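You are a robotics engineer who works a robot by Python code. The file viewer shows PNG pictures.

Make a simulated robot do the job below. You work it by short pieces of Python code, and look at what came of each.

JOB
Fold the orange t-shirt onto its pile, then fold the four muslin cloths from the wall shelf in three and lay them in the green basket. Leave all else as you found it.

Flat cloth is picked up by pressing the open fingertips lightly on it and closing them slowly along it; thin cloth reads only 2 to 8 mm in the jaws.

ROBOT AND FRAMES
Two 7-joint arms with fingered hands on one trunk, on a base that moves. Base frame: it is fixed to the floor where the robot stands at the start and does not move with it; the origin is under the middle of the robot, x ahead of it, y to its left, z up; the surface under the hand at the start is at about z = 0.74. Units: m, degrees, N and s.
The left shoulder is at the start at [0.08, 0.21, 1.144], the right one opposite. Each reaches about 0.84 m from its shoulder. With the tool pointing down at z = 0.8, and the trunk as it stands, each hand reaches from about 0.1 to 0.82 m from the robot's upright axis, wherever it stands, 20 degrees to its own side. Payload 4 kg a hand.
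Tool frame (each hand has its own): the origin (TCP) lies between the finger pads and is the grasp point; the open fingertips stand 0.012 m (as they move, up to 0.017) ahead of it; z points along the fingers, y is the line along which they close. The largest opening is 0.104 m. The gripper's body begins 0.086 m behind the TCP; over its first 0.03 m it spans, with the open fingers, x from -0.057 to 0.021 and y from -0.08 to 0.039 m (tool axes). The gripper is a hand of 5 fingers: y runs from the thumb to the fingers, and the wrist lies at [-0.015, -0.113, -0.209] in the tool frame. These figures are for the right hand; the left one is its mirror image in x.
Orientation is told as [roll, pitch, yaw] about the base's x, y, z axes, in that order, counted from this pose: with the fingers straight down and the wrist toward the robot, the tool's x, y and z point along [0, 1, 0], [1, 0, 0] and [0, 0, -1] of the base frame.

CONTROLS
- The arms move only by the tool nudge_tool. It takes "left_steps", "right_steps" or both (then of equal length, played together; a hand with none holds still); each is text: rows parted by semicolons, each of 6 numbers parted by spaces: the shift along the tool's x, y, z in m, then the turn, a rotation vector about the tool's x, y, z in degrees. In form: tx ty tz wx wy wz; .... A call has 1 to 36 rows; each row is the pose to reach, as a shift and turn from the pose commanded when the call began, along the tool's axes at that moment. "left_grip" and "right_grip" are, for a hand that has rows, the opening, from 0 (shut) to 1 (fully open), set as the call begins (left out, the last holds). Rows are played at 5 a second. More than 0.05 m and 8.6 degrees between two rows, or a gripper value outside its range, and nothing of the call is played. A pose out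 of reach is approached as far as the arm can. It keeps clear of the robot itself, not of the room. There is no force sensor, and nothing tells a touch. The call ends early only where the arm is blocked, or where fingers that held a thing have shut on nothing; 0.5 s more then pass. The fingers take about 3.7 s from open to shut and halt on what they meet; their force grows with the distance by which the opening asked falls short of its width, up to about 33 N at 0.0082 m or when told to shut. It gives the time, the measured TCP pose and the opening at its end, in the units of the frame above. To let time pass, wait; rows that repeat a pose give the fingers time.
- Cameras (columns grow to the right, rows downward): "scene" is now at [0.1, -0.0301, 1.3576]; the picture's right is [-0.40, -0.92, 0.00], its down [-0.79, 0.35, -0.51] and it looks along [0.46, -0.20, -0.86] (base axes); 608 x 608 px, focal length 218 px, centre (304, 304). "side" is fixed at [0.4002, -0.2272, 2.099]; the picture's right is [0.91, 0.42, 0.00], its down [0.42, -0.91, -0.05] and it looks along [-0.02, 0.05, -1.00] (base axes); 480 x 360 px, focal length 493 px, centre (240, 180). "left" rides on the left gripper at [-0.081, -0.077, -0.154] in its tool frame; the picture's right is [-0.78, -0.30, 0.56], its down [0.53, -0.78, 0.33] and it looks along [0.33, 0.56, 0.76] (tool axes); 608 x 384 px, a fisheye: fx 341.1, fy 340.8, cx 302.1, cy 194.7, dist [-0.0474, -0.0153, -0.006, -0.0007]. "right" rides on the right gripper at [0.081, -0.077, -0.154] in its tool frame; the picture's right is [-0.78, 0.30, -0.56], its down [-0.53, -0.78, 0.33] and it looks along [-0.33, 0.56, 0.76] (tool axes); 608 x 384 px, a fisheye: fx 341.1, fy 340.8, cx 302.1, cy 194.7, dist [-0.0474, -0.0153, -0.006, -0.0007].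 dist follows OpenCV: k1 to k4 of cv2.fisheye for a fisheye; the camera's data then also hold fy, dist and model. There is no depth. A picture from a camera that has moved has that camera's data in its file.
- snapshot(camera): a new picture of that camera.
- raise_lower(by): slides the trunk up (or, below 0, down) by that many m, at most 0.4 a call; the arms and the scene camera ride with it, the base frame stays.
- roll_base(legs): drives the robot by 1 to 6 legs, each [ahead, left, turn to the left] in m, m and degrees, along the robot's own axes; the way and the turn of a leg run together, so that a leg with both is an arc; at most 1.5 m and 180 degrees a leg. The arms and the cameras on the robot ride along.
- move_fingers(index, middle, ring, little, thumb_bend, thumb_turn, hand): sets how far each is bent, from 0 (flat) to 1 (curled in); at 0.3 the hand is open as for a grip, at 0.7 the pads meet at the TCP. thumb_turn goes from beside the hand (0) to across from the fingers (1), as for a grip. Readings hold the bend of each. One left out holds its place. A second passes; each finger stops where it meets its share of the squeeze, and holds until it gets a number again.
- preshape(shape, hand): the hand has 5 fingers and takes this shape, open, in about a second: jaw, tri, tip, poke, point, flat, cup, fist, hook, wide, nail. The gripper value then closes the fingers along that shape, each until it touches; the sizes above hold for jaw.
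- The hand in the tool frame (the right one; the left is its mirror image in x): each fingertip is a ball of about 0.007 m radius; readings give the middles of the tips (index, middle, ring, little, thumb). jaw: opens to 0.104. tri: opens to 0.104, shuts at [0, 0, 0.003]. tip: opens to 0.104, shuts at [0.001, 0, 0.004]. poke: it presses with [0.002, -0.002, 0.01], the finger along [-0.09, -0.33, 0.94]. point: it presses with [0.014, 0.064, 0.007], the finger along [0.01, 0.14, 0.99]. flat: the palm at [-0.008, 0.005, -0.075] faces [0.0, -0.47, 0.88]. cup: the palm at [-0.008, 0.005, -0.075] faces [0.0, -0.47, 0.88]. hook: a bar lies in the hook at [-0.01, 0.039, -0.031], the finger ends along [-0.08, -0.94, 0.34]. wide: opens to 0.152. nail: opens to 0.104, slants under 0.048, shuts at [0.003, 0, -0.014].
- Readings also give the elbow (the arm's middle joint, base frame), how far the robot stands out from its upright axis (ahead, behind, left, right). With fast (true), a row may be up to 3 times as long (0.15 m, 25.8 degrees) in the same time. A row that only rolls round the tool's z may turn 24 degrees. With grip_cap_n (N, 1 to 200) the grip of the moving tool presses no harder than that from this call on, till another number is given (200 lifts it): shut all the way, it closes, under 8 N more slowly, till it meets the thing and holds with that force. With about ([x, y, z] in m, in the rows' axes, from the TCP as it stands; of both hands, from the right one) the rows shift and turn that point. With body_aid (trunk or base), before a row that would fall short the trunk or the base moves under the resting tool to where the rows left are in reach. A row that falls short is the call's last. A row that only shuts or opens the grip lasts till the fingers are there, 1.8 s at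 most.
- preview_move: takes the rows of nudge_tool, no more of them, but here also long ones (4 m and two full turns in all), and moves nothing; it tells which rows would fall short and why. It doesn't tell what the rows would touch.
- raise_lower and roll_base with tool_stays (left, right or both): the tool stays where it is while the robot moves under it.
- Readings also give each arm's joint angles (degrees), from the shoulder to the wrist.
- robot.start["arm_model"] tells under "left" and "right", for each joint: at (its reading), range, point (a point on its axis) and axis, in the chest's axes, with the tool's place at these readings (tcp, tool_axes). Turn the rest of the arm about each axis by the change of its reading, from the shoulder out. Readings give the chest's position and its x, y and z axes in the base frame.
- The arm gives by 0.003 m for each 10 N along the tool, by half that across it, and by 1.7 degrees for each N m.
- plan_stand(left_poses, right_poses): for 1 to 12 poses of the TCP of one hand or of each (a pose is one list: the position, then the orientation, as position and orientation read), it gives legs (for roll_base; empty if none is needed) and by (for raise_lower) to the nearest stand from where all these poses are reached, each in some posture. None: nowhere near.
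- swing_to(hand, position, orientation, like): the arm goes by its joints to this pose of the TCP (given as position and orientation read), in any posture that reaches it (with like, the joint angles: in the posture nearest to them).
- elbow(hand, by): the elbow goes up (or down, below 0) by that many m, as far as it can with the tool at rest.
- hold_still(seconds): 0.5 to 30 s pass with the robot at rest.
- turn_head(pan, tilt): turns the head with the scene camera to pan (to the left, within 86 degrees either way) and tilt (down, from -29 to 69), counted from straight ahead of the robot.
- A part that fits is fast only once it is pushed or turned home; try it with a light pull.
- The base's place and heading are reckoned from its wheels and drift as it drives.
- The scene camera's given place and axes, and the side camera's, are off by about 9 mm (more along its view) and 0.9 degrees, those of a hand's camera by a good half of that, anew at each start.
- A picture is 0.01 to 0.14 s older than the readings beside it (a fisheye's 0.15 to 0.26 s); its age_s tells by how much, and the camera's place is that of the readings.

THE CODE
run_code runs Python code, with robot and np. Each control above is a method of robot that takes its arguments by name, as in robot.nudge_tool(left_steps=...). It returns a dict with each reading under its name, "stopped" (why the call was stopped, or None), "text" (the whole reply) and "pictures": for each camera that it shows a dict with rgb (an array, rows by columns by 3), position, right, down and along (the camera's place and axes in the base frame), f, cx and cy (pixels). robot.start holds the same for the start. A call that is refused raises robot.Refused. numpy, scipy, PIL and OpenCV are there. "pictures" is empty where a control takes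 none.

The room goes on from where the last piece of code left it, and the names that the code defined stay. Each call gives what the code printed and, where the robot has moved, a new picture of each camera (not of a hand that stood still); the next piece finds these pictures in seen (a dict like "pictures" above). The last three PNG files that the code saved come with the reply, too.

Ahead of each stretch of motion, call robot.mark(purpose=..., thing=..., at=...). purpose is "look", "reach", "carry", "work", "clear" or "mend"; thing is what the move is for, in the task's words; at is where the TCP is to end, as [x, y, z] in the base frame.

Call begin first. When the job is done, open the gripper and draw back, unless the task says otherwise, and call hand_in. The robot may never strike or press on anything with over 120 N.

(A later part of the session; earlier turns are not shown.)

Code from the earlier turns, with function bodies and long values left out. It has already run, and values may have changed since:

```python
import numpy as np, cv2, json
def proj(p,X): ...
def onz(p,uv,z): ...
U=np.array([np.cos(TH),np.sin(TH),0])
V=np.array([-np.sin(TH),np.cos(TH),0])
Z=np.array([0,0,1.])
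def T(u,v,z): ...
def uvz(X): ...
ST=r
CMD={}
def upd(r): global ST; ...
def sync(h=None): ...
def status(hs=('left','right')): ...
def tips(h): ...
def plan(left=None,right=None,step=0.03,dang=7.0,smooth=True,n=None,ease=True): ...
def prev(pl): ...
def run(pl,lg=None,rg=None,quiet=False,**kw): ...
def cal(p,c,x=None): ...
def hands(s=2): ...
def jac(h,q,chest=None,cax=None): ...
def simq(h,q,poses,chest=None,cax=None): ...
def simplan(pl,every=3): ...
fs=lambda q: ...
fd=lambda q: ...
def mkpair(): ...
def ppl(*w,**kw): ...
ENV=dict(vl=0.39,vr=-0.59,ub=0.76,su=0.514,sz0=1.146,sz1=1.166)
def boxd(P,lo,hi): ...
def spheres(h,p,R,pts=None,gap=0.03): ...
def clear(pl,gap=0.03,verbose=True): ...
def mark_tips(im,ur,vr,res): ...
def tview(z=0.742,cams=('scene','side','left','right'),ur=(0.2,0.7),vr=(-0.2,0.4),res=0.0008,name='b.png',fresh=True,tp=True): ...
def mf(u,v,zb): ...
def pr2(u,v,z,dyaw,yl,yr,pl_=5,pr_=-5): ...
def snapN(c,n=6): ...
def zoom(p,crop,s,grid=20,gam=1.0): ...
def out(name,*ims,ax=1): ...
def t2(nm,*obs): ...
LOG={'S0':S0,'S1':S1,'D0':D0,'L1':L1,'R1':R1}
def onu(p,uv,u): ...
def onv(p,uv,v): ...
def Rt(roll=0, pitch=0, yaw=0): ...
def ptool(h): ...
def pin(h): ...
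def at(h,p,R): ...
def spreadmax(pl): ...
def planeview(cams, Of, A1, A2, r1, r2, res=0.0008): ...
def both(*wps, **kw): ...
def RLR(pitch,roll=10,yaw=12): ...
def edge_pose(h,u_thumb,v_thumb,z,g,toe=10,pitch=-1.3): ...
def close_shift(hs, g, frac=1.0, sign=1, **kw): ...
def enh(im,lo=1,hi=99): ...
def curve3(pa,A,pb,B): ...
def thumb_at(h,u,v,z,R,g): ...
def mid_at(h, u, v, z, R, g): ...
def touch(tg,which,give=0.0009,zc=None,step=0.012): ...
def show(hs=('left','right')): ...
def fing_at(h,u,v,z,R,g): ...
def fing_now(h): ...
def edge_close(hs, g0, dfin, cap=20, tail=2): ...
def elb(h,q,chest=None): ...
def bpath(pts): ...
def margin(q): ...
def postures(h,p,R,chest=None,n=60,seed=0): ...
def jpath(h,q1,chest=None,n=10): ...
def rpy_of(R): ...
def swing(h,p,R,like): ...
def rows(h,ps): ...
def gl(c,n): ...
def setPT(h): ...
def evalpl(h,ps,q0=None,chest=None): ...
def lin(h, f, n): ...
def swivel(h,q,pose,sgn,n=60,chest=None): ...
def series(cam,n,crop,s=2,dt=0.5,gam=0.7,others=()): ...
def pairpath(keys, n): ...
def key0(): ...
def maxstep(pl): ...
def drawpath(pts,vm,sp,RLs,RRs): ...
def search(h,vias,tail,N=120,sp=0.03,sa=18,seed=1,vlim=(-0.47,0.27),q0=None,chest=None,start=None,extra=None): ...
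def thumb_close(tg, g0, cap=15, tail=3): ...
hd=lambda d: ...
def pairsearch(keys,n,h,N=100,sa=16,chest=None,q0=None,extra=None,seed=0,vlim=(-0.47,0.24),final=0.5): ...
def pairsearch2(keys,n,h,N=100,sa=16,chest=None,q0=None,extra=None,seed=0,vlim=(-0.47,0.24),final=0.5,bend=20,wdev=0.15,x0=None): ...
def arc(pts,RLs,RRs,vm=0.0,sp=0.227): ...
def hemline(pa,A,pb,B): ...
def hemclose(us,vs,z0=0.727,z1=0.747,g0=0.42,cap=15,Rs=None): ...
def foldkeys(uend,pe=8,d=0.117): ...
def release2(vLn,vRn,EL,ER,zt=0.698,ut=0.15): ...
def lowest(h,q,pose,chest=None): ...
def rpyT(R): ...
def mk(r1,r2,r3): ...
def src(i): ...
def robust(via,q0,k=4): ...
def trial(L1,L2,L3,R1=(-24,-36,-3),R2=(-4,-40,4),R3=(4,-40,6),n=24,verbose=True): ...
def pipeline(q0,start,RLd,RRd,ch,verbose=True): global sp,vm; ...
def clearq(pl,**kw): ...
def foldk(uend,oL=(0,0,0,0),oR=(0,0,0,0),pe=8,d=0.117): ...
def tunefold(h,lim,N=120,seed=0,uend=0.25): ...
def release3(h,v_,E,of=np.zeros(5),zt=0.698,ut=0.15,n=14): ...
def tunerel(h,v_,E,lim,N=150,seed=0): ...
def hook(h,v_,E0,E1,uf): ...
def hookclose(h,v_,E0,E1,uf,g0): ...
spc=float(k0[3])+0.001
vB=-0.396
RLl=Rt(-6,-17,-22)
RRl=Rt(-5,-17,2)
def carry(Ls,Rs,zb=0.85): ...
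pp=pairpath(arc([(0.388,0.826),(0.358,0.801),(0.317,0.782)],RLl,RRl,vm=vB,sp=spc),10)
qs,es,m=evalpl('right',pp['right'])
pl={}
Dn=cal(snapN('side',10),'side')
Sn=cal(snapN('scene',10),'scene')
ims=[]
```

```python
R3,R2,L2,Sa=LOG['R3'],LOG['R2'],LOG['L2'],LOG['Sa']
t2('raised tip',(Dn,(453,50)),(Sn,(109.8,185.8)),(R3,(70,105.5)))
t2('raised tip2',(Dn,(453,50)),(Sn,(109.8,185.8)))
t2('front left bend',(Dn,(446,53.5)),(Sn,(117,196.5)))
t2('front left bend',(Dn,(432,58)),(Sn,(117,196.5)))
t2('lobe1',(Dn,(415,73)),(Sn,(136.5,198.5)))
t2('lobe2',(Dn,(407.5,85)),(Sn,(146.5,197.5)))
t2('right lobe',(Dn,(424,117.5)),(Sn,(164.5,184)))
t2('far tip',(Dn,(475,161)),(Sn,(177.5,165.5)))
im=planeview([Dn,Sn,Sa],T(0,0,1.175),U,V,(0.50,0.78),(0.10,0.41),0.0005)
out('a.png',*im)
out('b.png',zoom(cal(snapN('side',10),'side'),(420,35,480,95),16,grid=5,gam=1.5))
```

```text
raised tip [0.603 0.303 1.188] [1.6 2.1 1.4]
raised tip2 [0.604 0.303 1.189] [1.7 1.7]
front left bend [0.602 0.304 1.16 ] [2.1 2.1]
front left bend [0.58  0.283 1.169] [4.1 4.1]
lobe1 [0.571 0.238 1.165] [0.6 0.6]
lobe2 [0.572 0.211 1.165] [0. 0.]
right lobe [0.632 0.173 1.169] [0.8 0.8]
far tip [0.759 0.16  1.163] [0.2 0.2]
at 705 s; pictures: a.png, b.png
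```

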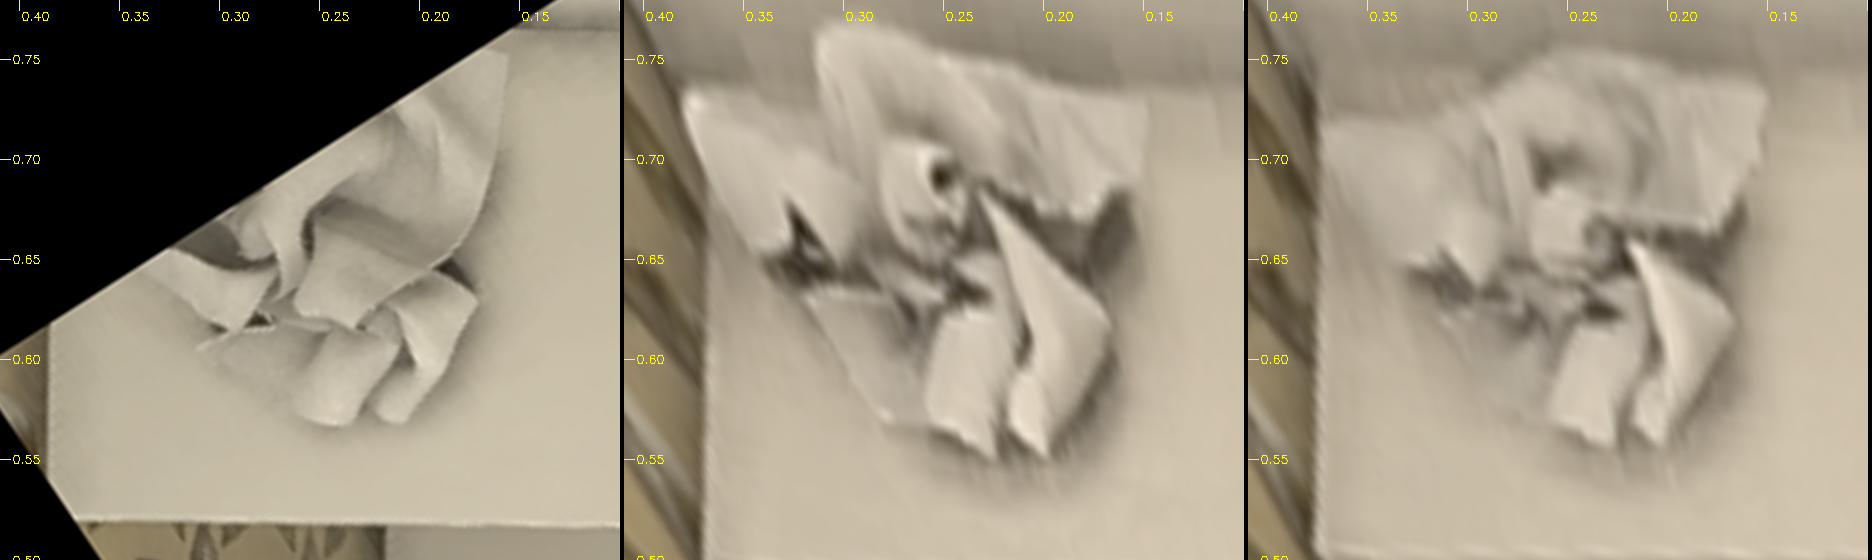

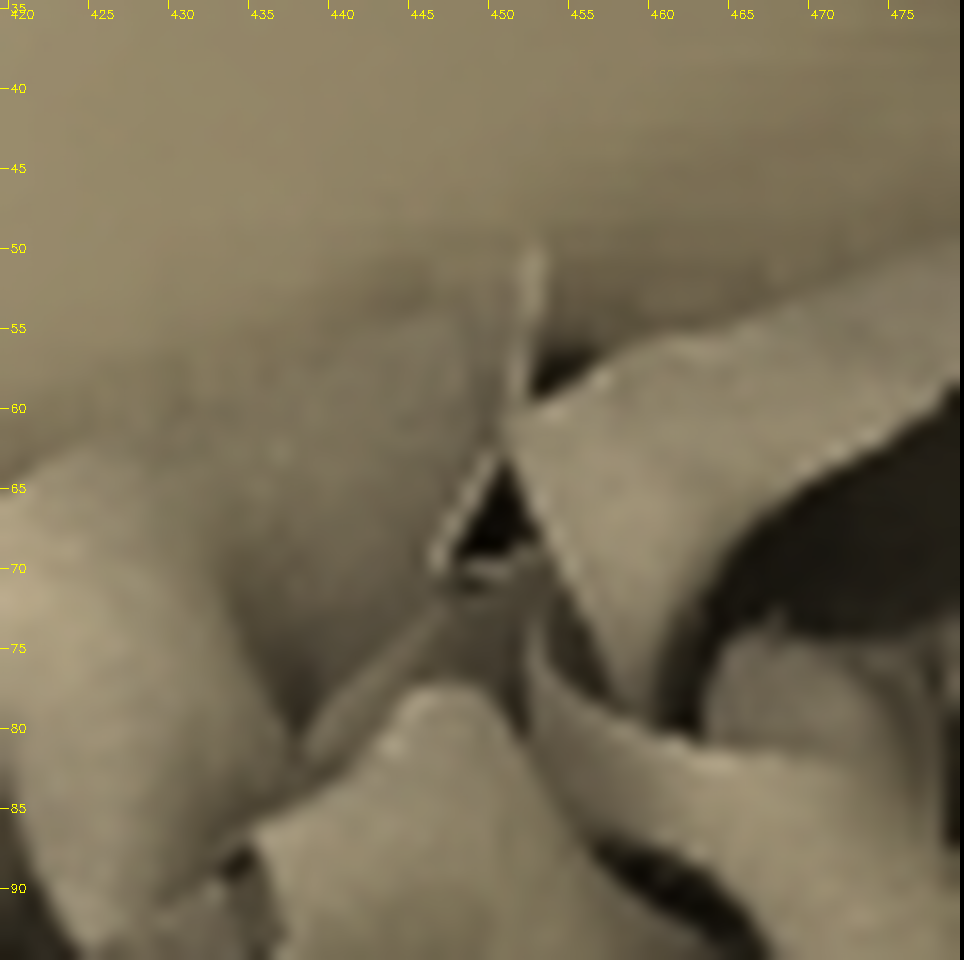

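```python
ch2=np.array(ST['chest position'])+0.155*Z
sv=dict(CMD)
for h in CMD: CMD[h]=(CMD[h][0]+0.155*Z,CMD[h][1])
RWr=Rt(62,0,-20)
try:
  for yaw,pt in ((10,-35),(20,-35),(15,-45),(0,-30)):
    WL=[(T(0.31,-0.05,1.16),Rt(-3,-25,-8)),(T(0.40,0.15,1.26),Rt(0,pt,yaw*0.7)),(T(0.50,0.26,1.26),Rt(0,pt,yaw))]
    WR=[(T(0.25,-0.42,1.08),Rt(15,-12,-4)),(T(0.235,-0.34,1.09),Rt(42,-5,-12)),(T(0.23,-0.29,1.09),RWr)]
    pl=plan(left=WL,right=WR,step=0.035,dang=7)
    ex=[(T(u,0.29,z),Rt(0,pt,yaw)) for u,z in [(0.54,1.25),(0.58,1.23),(0.60,1.20),(0.60,1.18)]]
    for h in ('left','right'):
        qs,es,m=evalpl(h,pl[h]+(ex if h=='left' else []),chest=ch2); print(yaw,pt,h,len(qs),round(m),np.round(qs[len(pl[h])-1]),np.round(qs[-1]),es[-1].round(2),es[:,1].min().round(3),es[:,1].max().round(3),np.abs(np.array(qs)[:,5]).min().round())
finally: CMD.update(sv)
```

```text
10 -35 left 27 18 [ -8.  48.  30.  71.   7. -47. -30.] [  4.  66.  28.  20.  22. -17. -50.] [0.12 0.14 1.3 ] 0.009 0.142 17.0
10 -35 right 23 34 [ 56. -23.  -5. 109.  66. -71. -14.] [ 56. -23.  -5. 109.  66. -71. -14.] [-0.17 -0.23  1.17] -0.291 -0.233 60.0
20 -35 left 27 21 [-13.  48.  31.  72. -12. -43. -12.] [ -1.  65.  33.  23. -26. -12.  -4.] [0.12 0.12 1.3 ] 0.009 0.115 12.0
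20 -35 right 23 34 [ 56. -23.  -5. 109.  66. -71. -14.] [ 56. -23.  -5. 109.  66. -71. -14.] [-0.17 -0.23  1.17] -0.291 -0.233 60.0
15 -45 left 27 22 [-10.  41.  29.  74.   8. -32. -26.] [  9.  58. -10.  24.  50.  -0. -42.] [0.09 0.17 1.27] 0.009 0.17 0.0
15 -45 right 23 34 [ 56. -23.  -5. 109.  66. -71. -14.] [ 56. -23.  -5. 109.  66. -71. -14.] [-0.17 -0.23  1.17] -0.291 -0.233 60.0
0 -30 left 27 -5 [ -3.  54.  31.  65.  14. -58. -41.] [ 13.  78.  36.  -3.  28. -22. -71.] [0.13 0.19 1.36] 0.009 0.188 22.0
0 -30 right 23 34 [ 56. -23.  -5. 109.  66. -71. -14.] [ 56. -23.  -5. 109.  66. -71. -14.] [-0.17 -0.23  1.17] -0.291 -0.233 60.0
at 705 s; pictures: none, as the robot has not moved
```

```python
robot.mark(purpose='reach',thing='white muslin cloth',at=[round(float(x),3) for x in T(0.59,0.29,1.19)])
r=robot.raise_lower(by=0.092); upd(r); sync(); status()
WL=[(T(0.31,-0.07,1.12),Rt(-3,-25,-8)),(T(0.39,0.14,1.25),Rt(0,-36,8)),(T(0.50,0.27,1.255),Rt(0,-38,14))]
WR=[(T(0.25,-0.42,1.02),Rt(15,-12,-4)),(T(0.24,-0.34,1.03),Rt(42,-5,-12)),(T(0.24,-0.29,1.03),RWr)]
pl=plan(left=WL,right=WR,step=0.035,dang=7)
c=clear(pl); good=True
for h in pl:
    qs,es,m=evalpl(h,pl[h]); print(h,round(m),es[:,1].min().round(3),es[:,1].max().round(3)); good&=(es[:,1].max()<0.28 and es[:,1].min()>-0.46)
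if prev(pl) and c>0.02 and good:
    run(pl,lg=0.35,rg=0.45)
    Lw=cal(snapN('left',4),'left'); LOG['Lw']=Lw; c_=proj(Lw,T(0.603,0.303,1.188)); print(c_)
    out('a.png',zoom(Lw,(220,130,480,340),5,gam=1.1))
```

```text
t 707.1 stopped None chest z 1.3796
left pos [ 0.215 -0.346  0.984] err mm [0. 0. 0.] rpy [-6.2, -16.8, -32.0] gap 0.0259 elbow uvz [-0.076  0.009  1.089] q [-60.7, 18.1, 14.0, 80.4, -25.1, -47.2, 32.9]
right pos [ 0.184 -0.528  0.984] err mm [0. 0. 0.] rpy [-4.9, -16.9, -7.6] gap 0.0248 elbow uvz [-0.136 -0.319  1.081] q [50.1, -3.2, -14.3, 103.1, 32.2, -55.6, -47.2]
left end q [ -1.  50.  37.  83.   2. -55. -30.] joint margin 25 (j4,row 12)
right end q [ 51. -17. -19. 106.  60. -65.  -8.] joint margin 36 (j4,row 11)
{'Rwall': (0.045, 'right', 'wrist', 0), 'self': (0.044, 'cam', 'cam', 0)}
left 25 0.012 0.063
right 36 -0.321 -0.264
preview 24 rows: every row is in reach
t 712.9 stopped None chest z 1.3801
left pos [0.536 0.183 1.256] err mm [-2.7  1.1  0.9] rpy [0.2, -37.8, 4.4] gap 0.0365 elbow uvz [0.11  0.058 1.173] q [-1.3, 49.6, 36.0, 84.6, 1.7, -55.7, -29.2]
right pos [ 0.188 -0.325  1.03 ] err mm [ 0.1  1.1 -0.2] rpy [61.8, 0.0, -29.9] gap 0.0454 elbow uvz [-0.185 -0.264  1.1  ] q [49.5, -17.7, -17.1, 106.2, 60.7, -64.5, -7.7]
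[350.083 244.476]
at 713 s; pictures: scene, right, left, side, a.png
```

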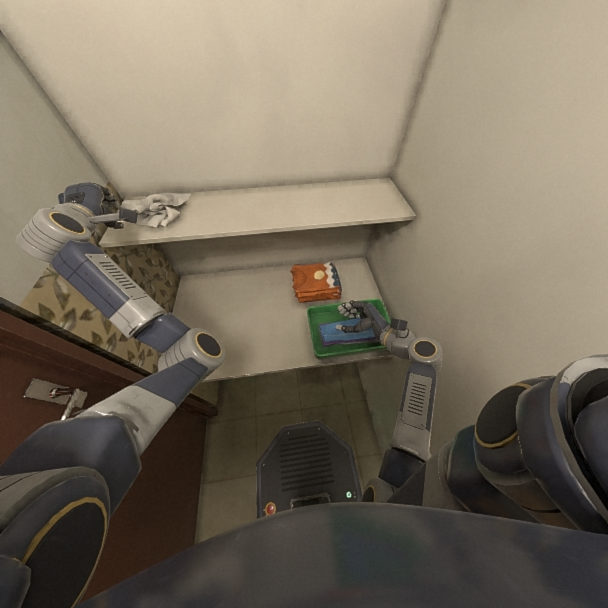

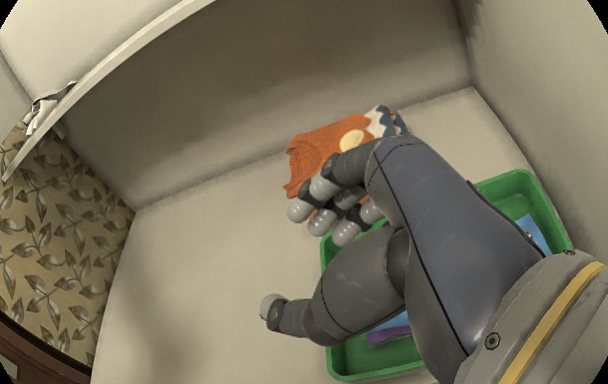

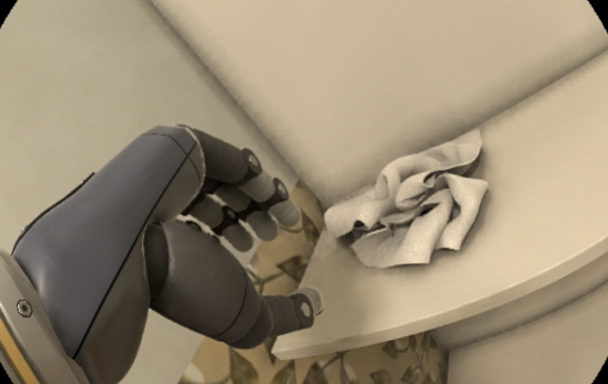

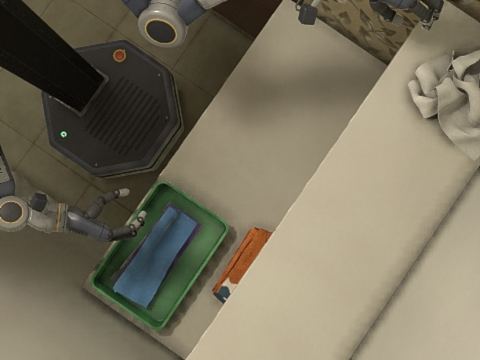

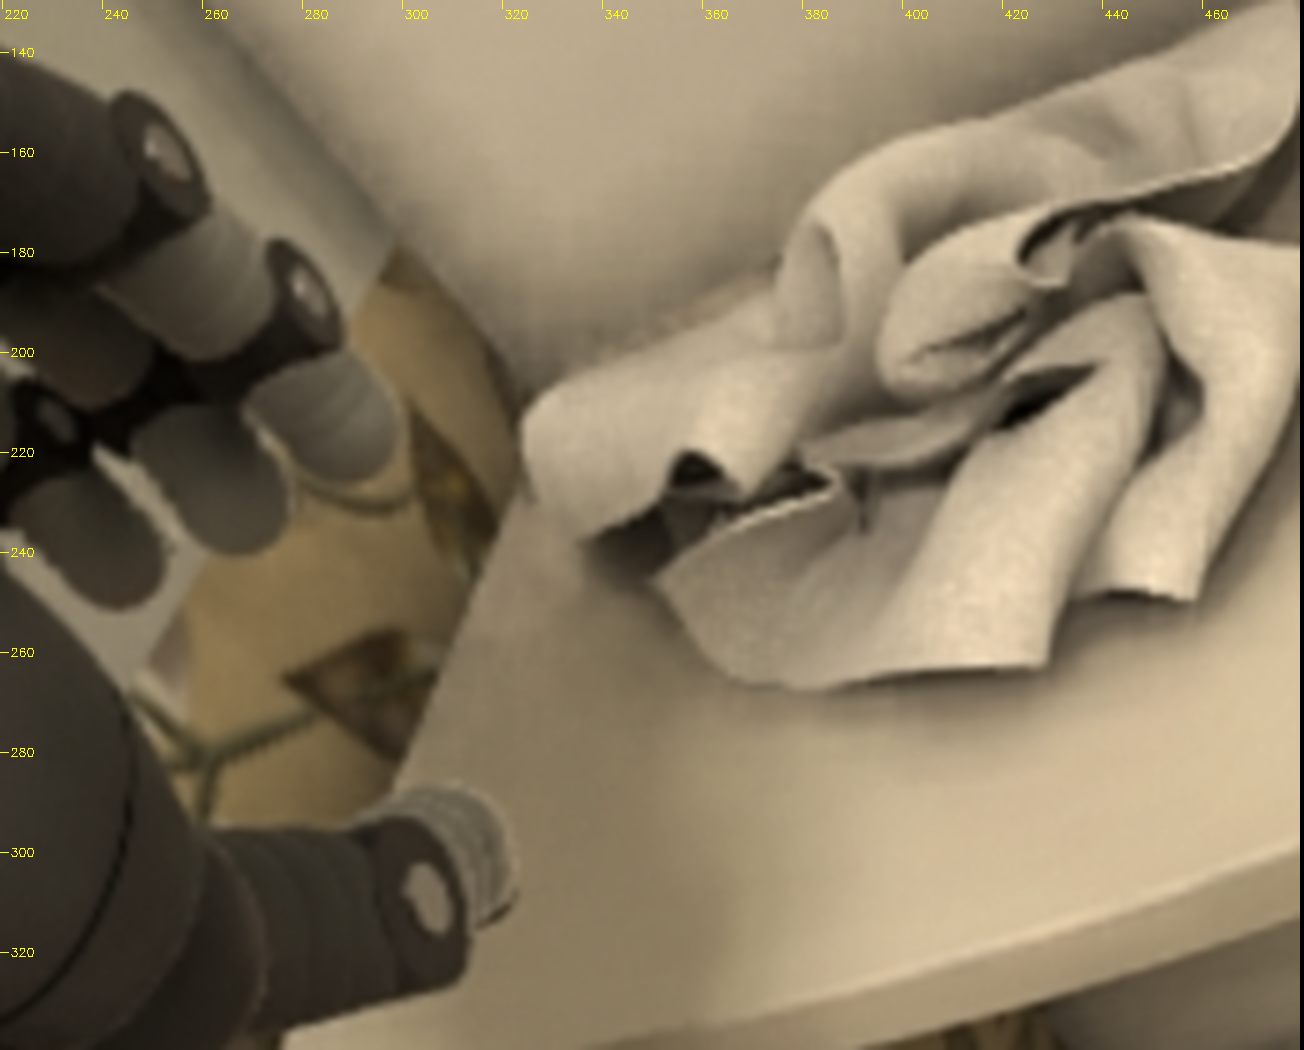

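```python
out('a.png',zoom(Lw,(320,200,440,280),14,grid=5,gam=1.3))
Dq=cal(snapN('side',8),'side')
A_=t2('tip',(Lw,(349.5,245.5)),(Dq,(453,49.5)),(Sn,(109.8,185.8)),(R3,(70,105.5)))
B1=t2('top hem1',(Lw,(363,235)),(Dq,(452,59)))
B2=t2('top hem2',(Lw,(385,226)),(Dq,(446.5,70)))
for px in ((358,257),(366,266),(380,267),(395,264)):
    print(px,[ (uvz(onz(Lw,px,z)).round(3).tolist(),proj(Dq,onz(Lw,px,z)).round(0).tolist(),proj(Sn,onz(Lw,px,z)).round(0).tolist()) for z in (1.162,1.17,1.178)])
t2('rear tri tip',(Lw,(367,228)),(Dq,(451,62)))
t2('rear tri tip b',(Lw,(357,220)),(Dq,(451,62)))
t2('rear left',(Lw,(336,238)),(Dq,(463,56)))
t2('rear left b',(Lw,(324,215)),(Dq,(480,50)))
out('b.png',zoom(R3,(45,90,105,140),16,grid=5,gam=1.2),zoom(Sn,(97,170,150,203),16,grid=5,gam=1.3))
```

```text
tip [0.603 0.304 1.188] [0.6 2.1 2.5 1.1]
top hem1 [0.611 0.291 1.187] [0.2 0.2]
top hem2 [0.614 0.269 1.183] [0.4 0.4]
(358, 257) [([0.617, 0.315, 1.162], [456.0, 54.0], [113.0, 193.0]), ([0.606, 0.307, 1.17], [451.0, 53.0], [113.0, 192.0]), ([0.594, 0.299, 1.178], [445.0, 52.0], [112.0, 191.0])]
(366, 266) [([0.598, 0.302, 1.162], [444.0, 54.0], [116.0, 196.0]), ([0.588, 0.295, 1.17], [439.0, 53.0], [115.0, 195.0]), ([0.577, 0.288, 1.178], [434.0, 52.0], [115.0, 194.0])]
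(380, 267) [([0.589, 0.285, 1.162], [436.0, 59.0], [121.0, 197.0]), ([0.579, 0.279, 1.17], [431.0, 57.0], [120.0, 196.0]), ([0.569, 0.272, 1.178], [426.0, 56.0], [120.0, 195.0])]
(395, 264) [([0.585, 0.269, 1.162], [429.0, 64.0], [127.0, 198.0]), ([0.575, 0.264, 1.17], [425.0, 63.0], [126.0, 197.0]), ([0.565, 0.258, 1.178], [421.0, 61.0], [125.0, 196.0])]
rear tri tip [0.612 0.283 1.191] [0.5 0.5]
rear tri tip b [0.608 0.28  1.204] [3.9 3.9]
rear left [0.622 0.314 1.188] [8. 8.]
rear left b [0.64  0.325 1.209] [2.6 2.6]
at 713 s; pictures: a.png, b.png
```

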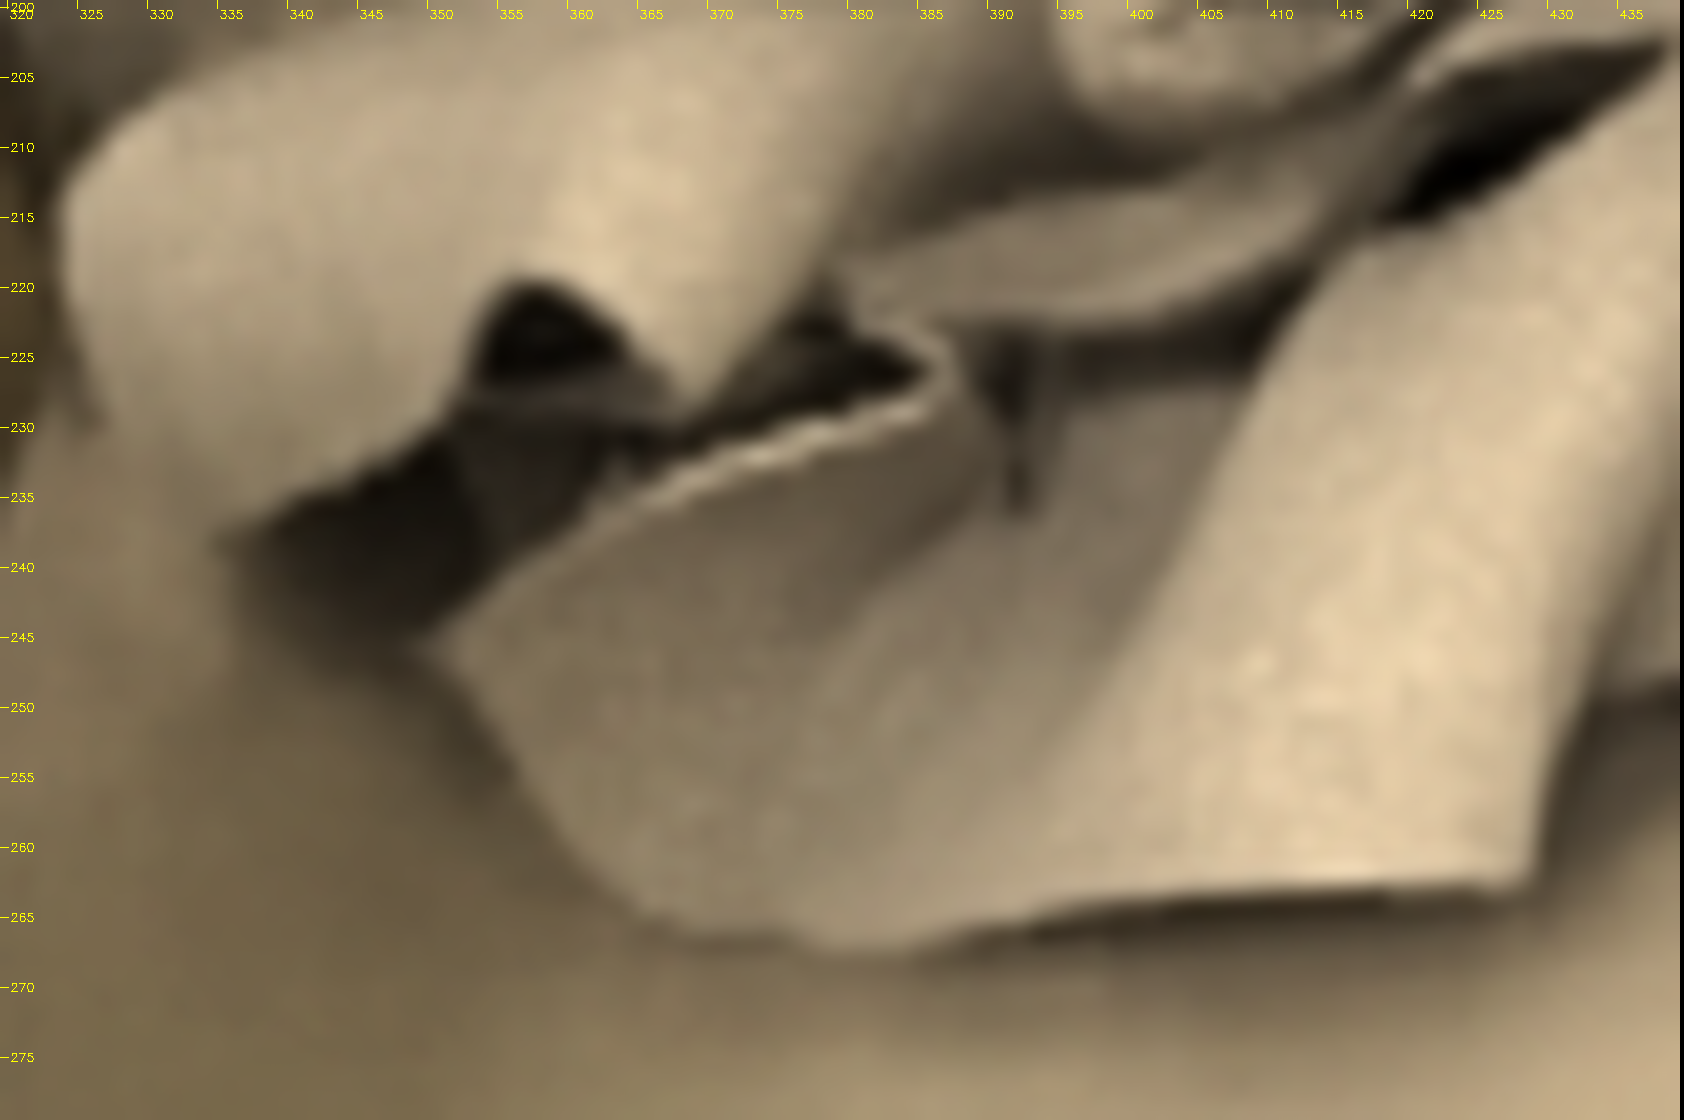

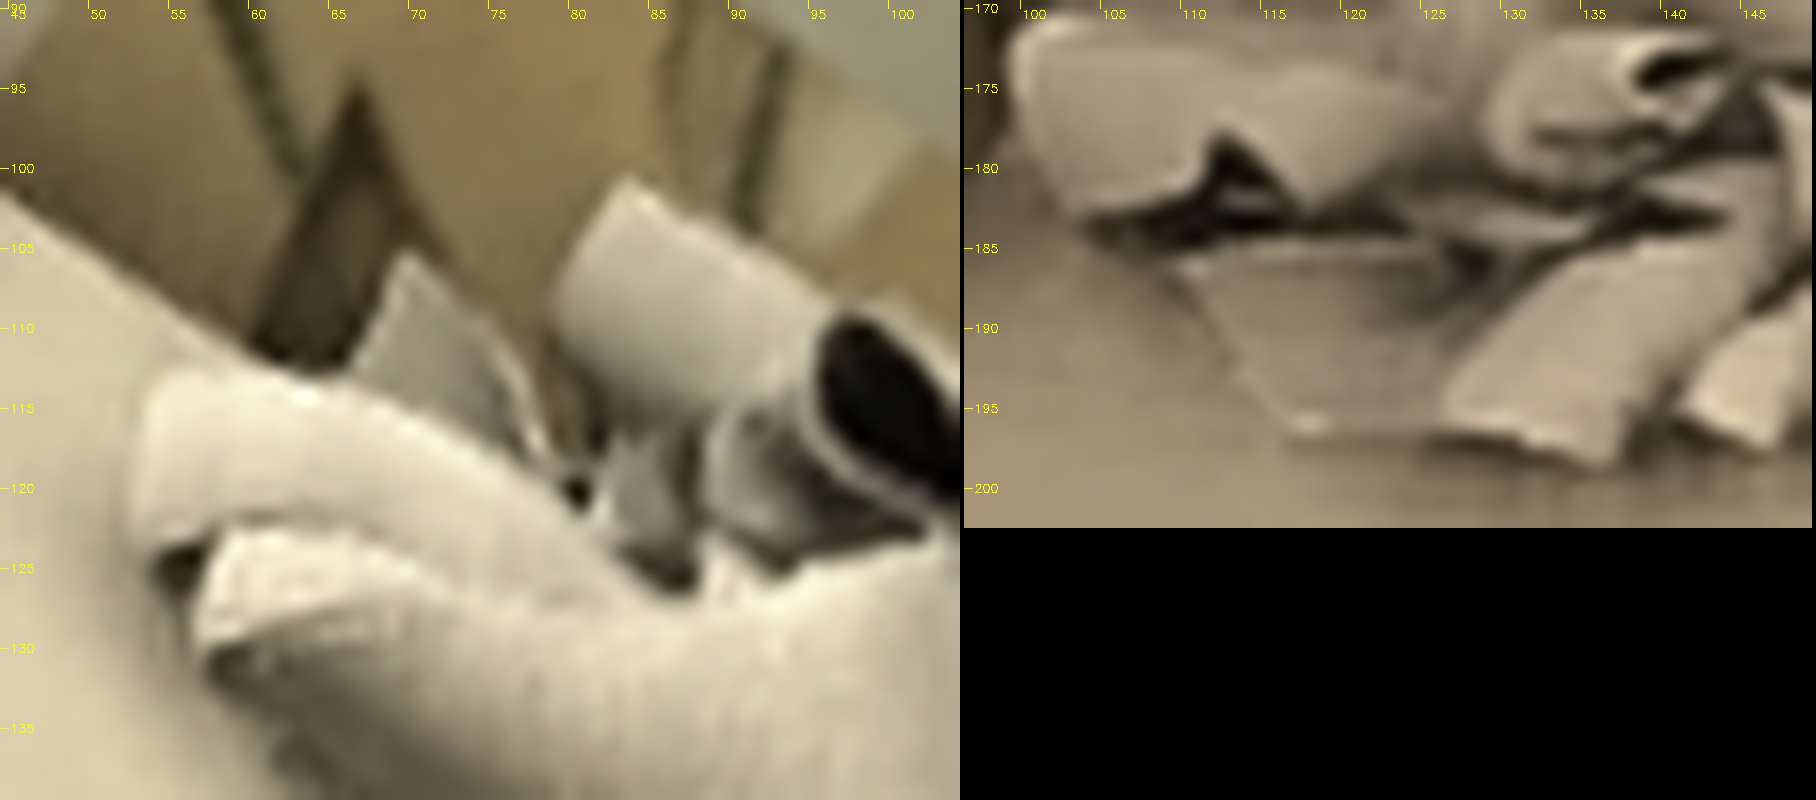

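```python
r=robot.roll_base(legs=[[0.08,0,0]]); upd(r); sync(); status(); print(ST['robot x, y, heading'],ST['stopped'])
Lx=cal(snapN('left',4),'left'); LOG['Lx']=Lx; print(proj(Lx,T(0.603,0.304,1.188)),proj(Lx,T(0.614,0.269,1.183)))
out('a.png',zoom(Lx,(250,200,470,384),6,gam=1.1,grid=10))
```

```text
t 714.6 stopped None chest z 1.3801
left pos [0.615 0.169 1.256] err mm [0. 0. 0.] rpy [0.3, -37.8, 4.3] gap 0.0365 elbow uvz [0.189 0.059 1.173] q [-1.3, 49.6, 36.0, 84.8, 1.7, -55.9, -29.2]
right pos [ 0.267 -0.339  1.029] err mm [0. 0. 0.] rpy [61.8, 0.1, -29.8] gap 0.0454 elbow uvz [-0.106 -0.264  1.1  ] q [49.5, -17.8, -17.0, 106.2, 60.7, -64.6, -7.8]
[-0.1258, -0.1125, -10.0] None
[328.246 314.143] [373.456 294.671]
at 715 s; pictures: scene, right, left, side, a.png
```

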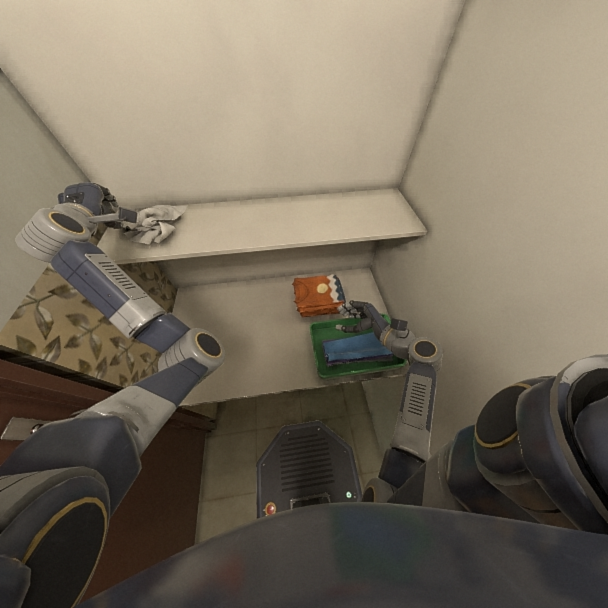

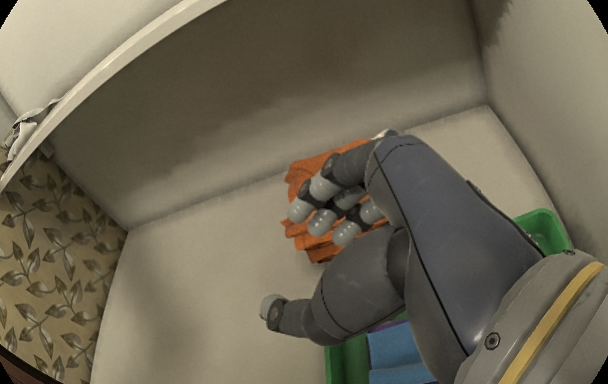

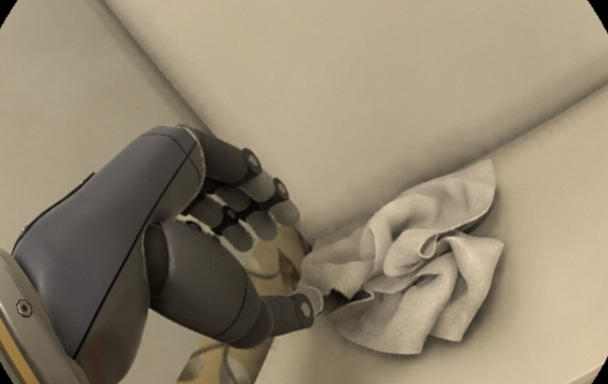

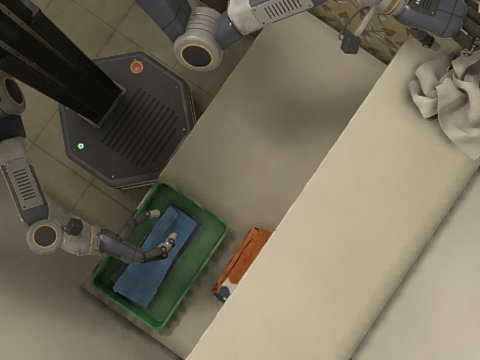

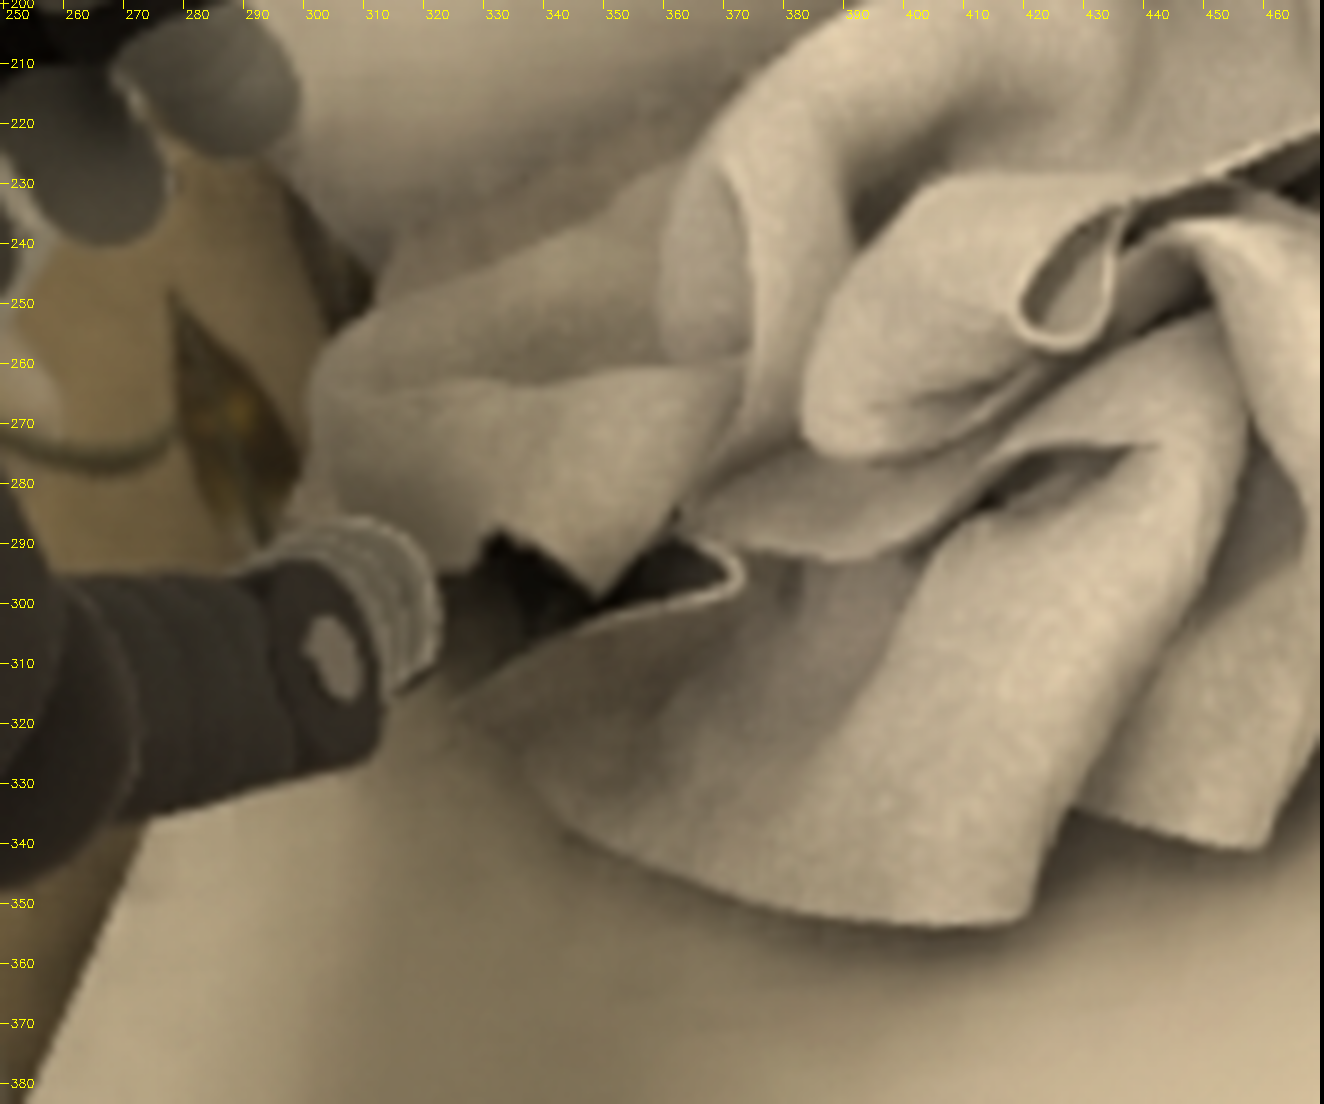

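```python
for nm,a_,b_ in (('tip',(349.5,245.5),(324.5,318)),('hem bend',(386.5,226),(373,295.5)),('rear tip',(368,229),(349,299.5)),('arch',(356.5,219.5),(332,287.5)),('arch left',(351,230),(328,293)),('lobe1',(428.5,262.5),(420,351.5)),('rear top left',(324,213),(302,262))):
    t2(nm,(Lw,a_),(Lx,b_))
for px in ((335,332),(345,339),(360,345),(380,351)):
    print(px,[ (uvz(onz(Lx,px,z)).round(3).tolist(),proj(Lw,onz(Lx,px,z)).round(0).tolist()) for z in (1.163,1.168,1.175)])
t_=np.array(tips('left')); print(uvz(t_)); print([proj(Lx,x).round(1) for x in t_])
```

```text
tip [0.592 0.298 1.195] [1.1 1.1]
hem bend [0.61  0.266 1.186] [0.4 0.4]
rear tip [0.604 0.279 1.195] [0.6 0.6]
arch [0.605 0.284 1.208] [1.6 1.6]
arch left [0.62  0.304 1.193] [1.4 1.4]
lobe1 [0.565 0.235 1.167] [0.9 0.9]
rear top left [0.67  0.347 1.198] [0.6 0.6]
(335, 332) [([0.606, 0.317, 1.163], [354.0, 265.0]), ([0.601, 0.312, 1.168], [354.0, 263.0]), ([0.595, 0.305, 1.175], [355.0, 260.0])]
(345, 339) [([0.596, 0.304, 1.163], [363.0, 268.0]), ([0.592, 0.3, 1.168], [363.0, 266.0]), ([0.586, 0.293, 1.175], [364.0, 263.0])]
(360, 345) [([0.586, 0.288, 1.163], [376.0, 270.0]), ([0.583, 0.284, 1.168], [377.0, 268.0]), ([0.577, 0.278, 1.175], [377.0, 265.0])]
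(380, 351) [([0.577, 0.269, 1.163], [393.0, 270.0]), ([0.573, 0.266, 1.168], [394.0, 268.0]), ([0.568, 0.261, 1.175], [394.0, 265.0])]
[[0.601 0.27  1.267]
 [0.597 0.286 1.268]
 [0.591 0.301 1.271]
 [0.581 0.315 1.282]
 [0.56  0.265 1.238]]
[array([291.5, 224.5]), array([270. , 238.8]), array([246. , 248.8]), array([214.8, 254.5]), array([310.9, 307.7])]
at 715 s; pictures: none, as the robot has not moved
```

```python
Rw=Rt(0,-12,12); gW=0.17
pl=plan(left=[(T(0.592,0.293,1.235),Rt(0,-22,13)),(T(0.598,0.304,1.207),Rw)],step=0.012,dang=4)
full={'left':pl['left']+[(T(0.598,0.304,1.18),Rw),(T(0.603,0.29,1.178),Rw)]}
c=clear(full,gap=0.018); print(ENV)
if prev(full):
    run(pl,lg=gW); show(('left',))
    Ly=cal(snapN('left',4),'left'); LOG['Ly']=Ly; print(proj(Ly,T(0.603,0.304,1.188)),proj(Ly,T(0.614,0.269,1.183)),proj(Ly,T(0.609,0.282,1.192)))
    out('a.png',zoom(Ly,(230,200,420,370),7,gam=0.9,grid=10))
```

```text
left end q [  8.  64.  33.  55. -12. -67. -25.] joint margin 45 (j6,row 7)
{'Lwall': (0.025, 'left', 'hand', 8), 'shelf': (0.046, 'left', 'thumb', 9)}
{'vl': 0.39, 'vr': -0.59, 'ub': 0.76, 'su': 0.514, 'sz0': 1.146, 'sz1': 1.163, 'pz': 0.83}
preview 10 rows: every row is in reach
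t 717.2 stopped None chest z 1.3801
left pos [0.64  0.199 1.207] err mm [-0.6  0.1 -0.1] rpy [-0.1, -12.3, 2.3] gap 0.0166 elbow uvz [0.239 0.112 1.247] q [10.1, 67.0, 32.2, 55.5, -11.3, -70.1, -25.7]
left gap 0.0166 zerr -0.0001 [[0.616, 0.3013, 1.2071], [0.6114, 0.3178, 1.2058], [0.608, 0.3347, 1.2106], [0.6027, 0.3491, 1.2222], [0.5814, 0.3009, 1.2005]]
[312.072 267.967] [365.809 235.996] [339.271 245.072]
at 717 s; pictures: scene, left, side, a.png
```

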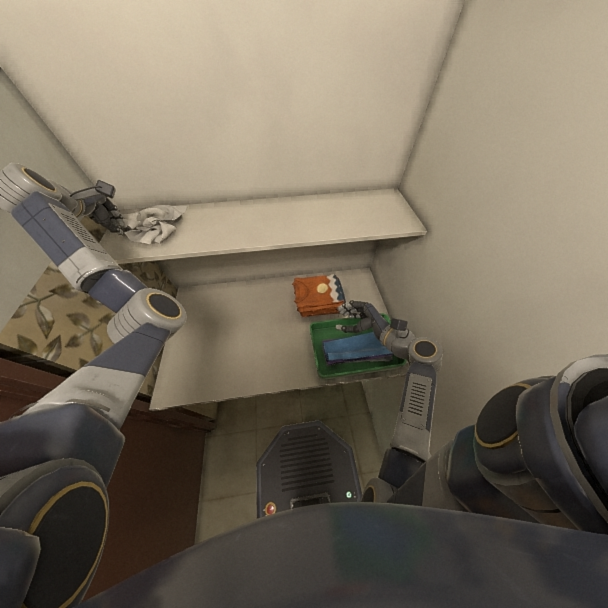

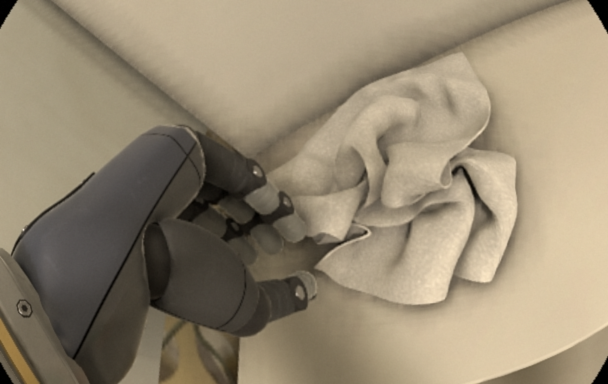

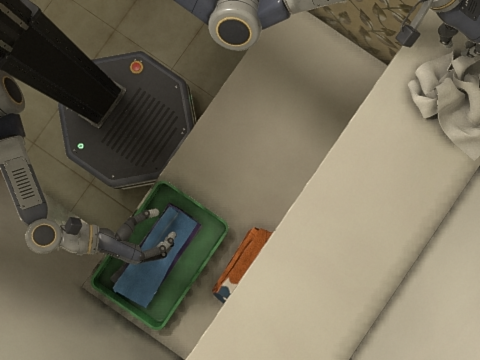

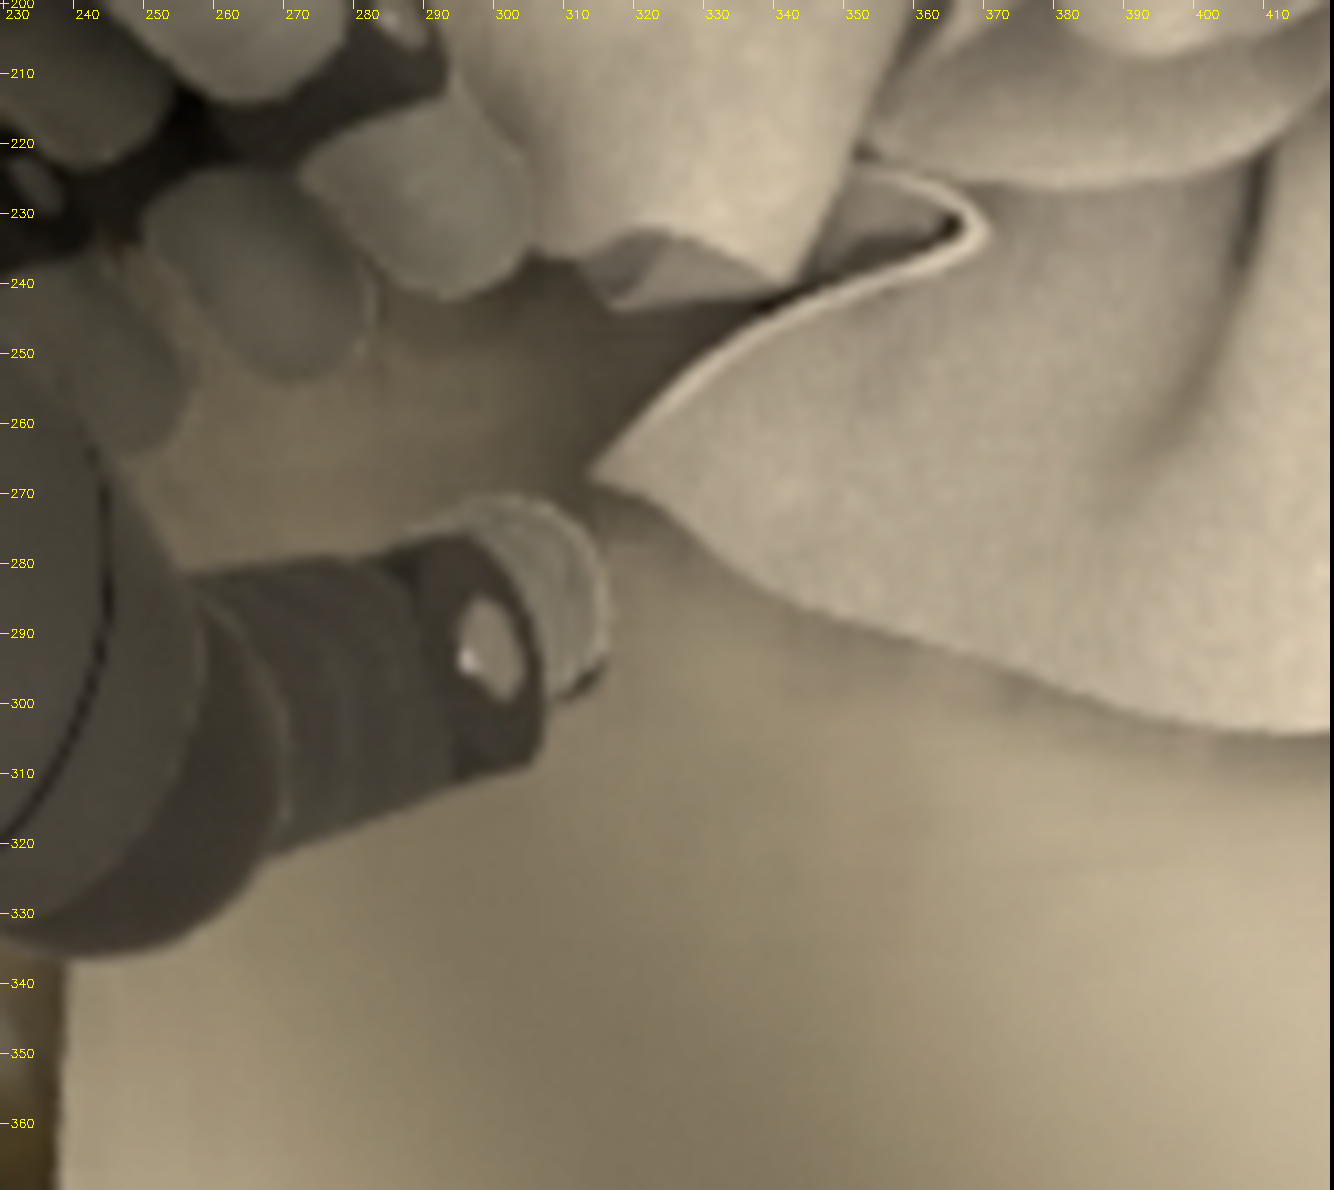

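```python
A_=t2('tip',(Lw,(349.5,245.5)),(Lx,(324.5,318)),(Ly,(313.3,267.7)))
t2('hem bend',(Lw,(386.5,226)),(Lx,(373,295.5)),(Ly,(369.5,231.5)))
t2('rear tip',(Lw,(368,229)),(Lx,(349,299.5)),(Ly,(342,241)))
t2('arch',(Lw,(356.5,219.5)),(Lx,(332,287.5)),(Ly,(322,232.5)))
t2('arch left',(Lw,(351,230)),(Lx,(328,293)),(Ly,(311,237)))
t2('lower hem',(Lw,(364,265)),(Lx,(343,338)),(Ly,(338,284)))
print([proj(Ly,x).round(1) for x in np.array(tips('left'))])
Dy=cal(snapN('side',6),'side'); out('a.png',zoom(Dy,(425,20,480,85),14,grid=5,gam=1.1))
print([proj(Dy,x).round(1) for x in np.array(tips('left'))])
```

```text
tip [0.601 0.304 1.189] [0.9 2.7 1.9]
hem bend [0.615 0.268 1.183] [0.3 1.8 2.2]
rear tip [0.61  0.282 1.191] [0.1 2.2 2.3]
arch [0.611 0.286 1.205] [1.1 2.7 2.2]
arch left [0.621 0.303 1.193] [1.  2.3 2.2]
lower hem [0.597 0.302 1.165] [0.3 2.7 2.5]
[array([295.6, 235.2]), array([275. , 251.6]), array([248.8, 261.6]), array([218.2, 268.5]), array([304.6, 294.6])]
[array([462.1,  52.5]), array([464.5,  44. ]), array([469.1,  34.6]), array([473.9,  24.4]), array([444.7,  43.5])]
at 717 s; pictures: a.png
```

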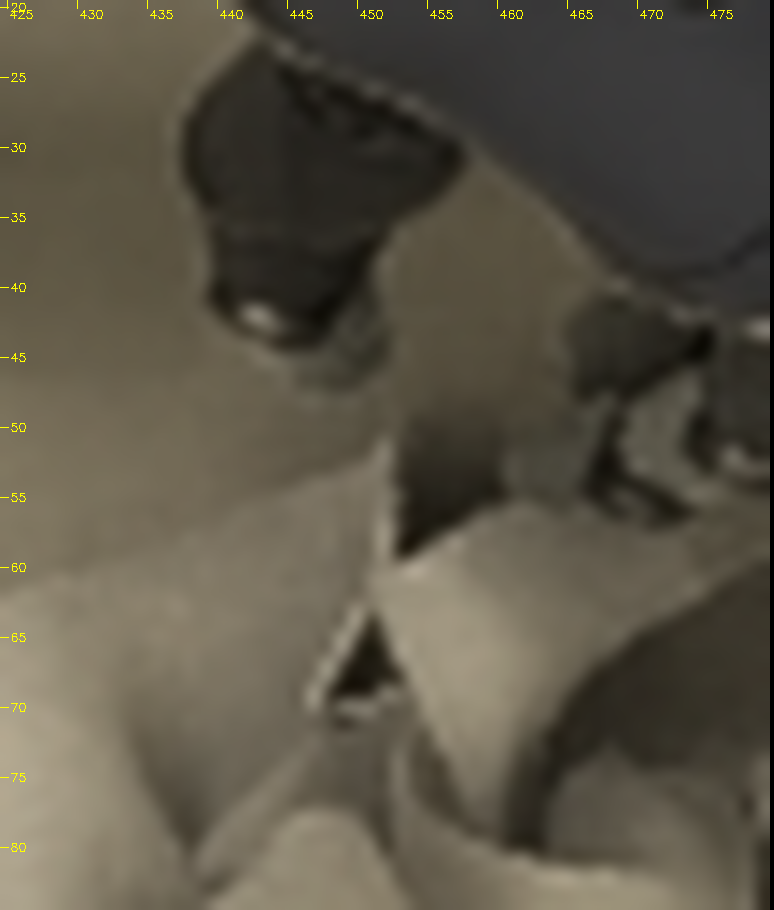

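```python
W=[(0.597,0.307,1.202),(0.596,0.308,1.194),(0.596,0.308,1.186),(0.596,0.307,1.181),(0.597,0.303,1.179),(0.598,0.298,1.179),(0.599,0.294,1.179),(0.600,0.291,1.179)]
pl={'left':[(T(*w),Rw) for w in W]}
run(pl,quiet=True); show(('left',))
Lz=cal(snapN('left',4),'left'); Dy=cal(snapN('side',4),'side')
out('a.png',zoom(Lz,(230,180,400,340),6,gam=0.9,grid=10),zoom(Dy,(420,30,480,95),12,grid=5,gam=1.0))
```

```text
left gap 0.0166 zerr 0.0006 [[0.6173, 0.2885, 1.1798], [0.6127, 0.305, 1.1785], [0.6093, 0.3219, 1.1833], [0.6041, 0.3364, 1.1949], [0.5828, 0.2882, 1.1732]]
at 720 s; pictures: scene, left, side, a.png
```

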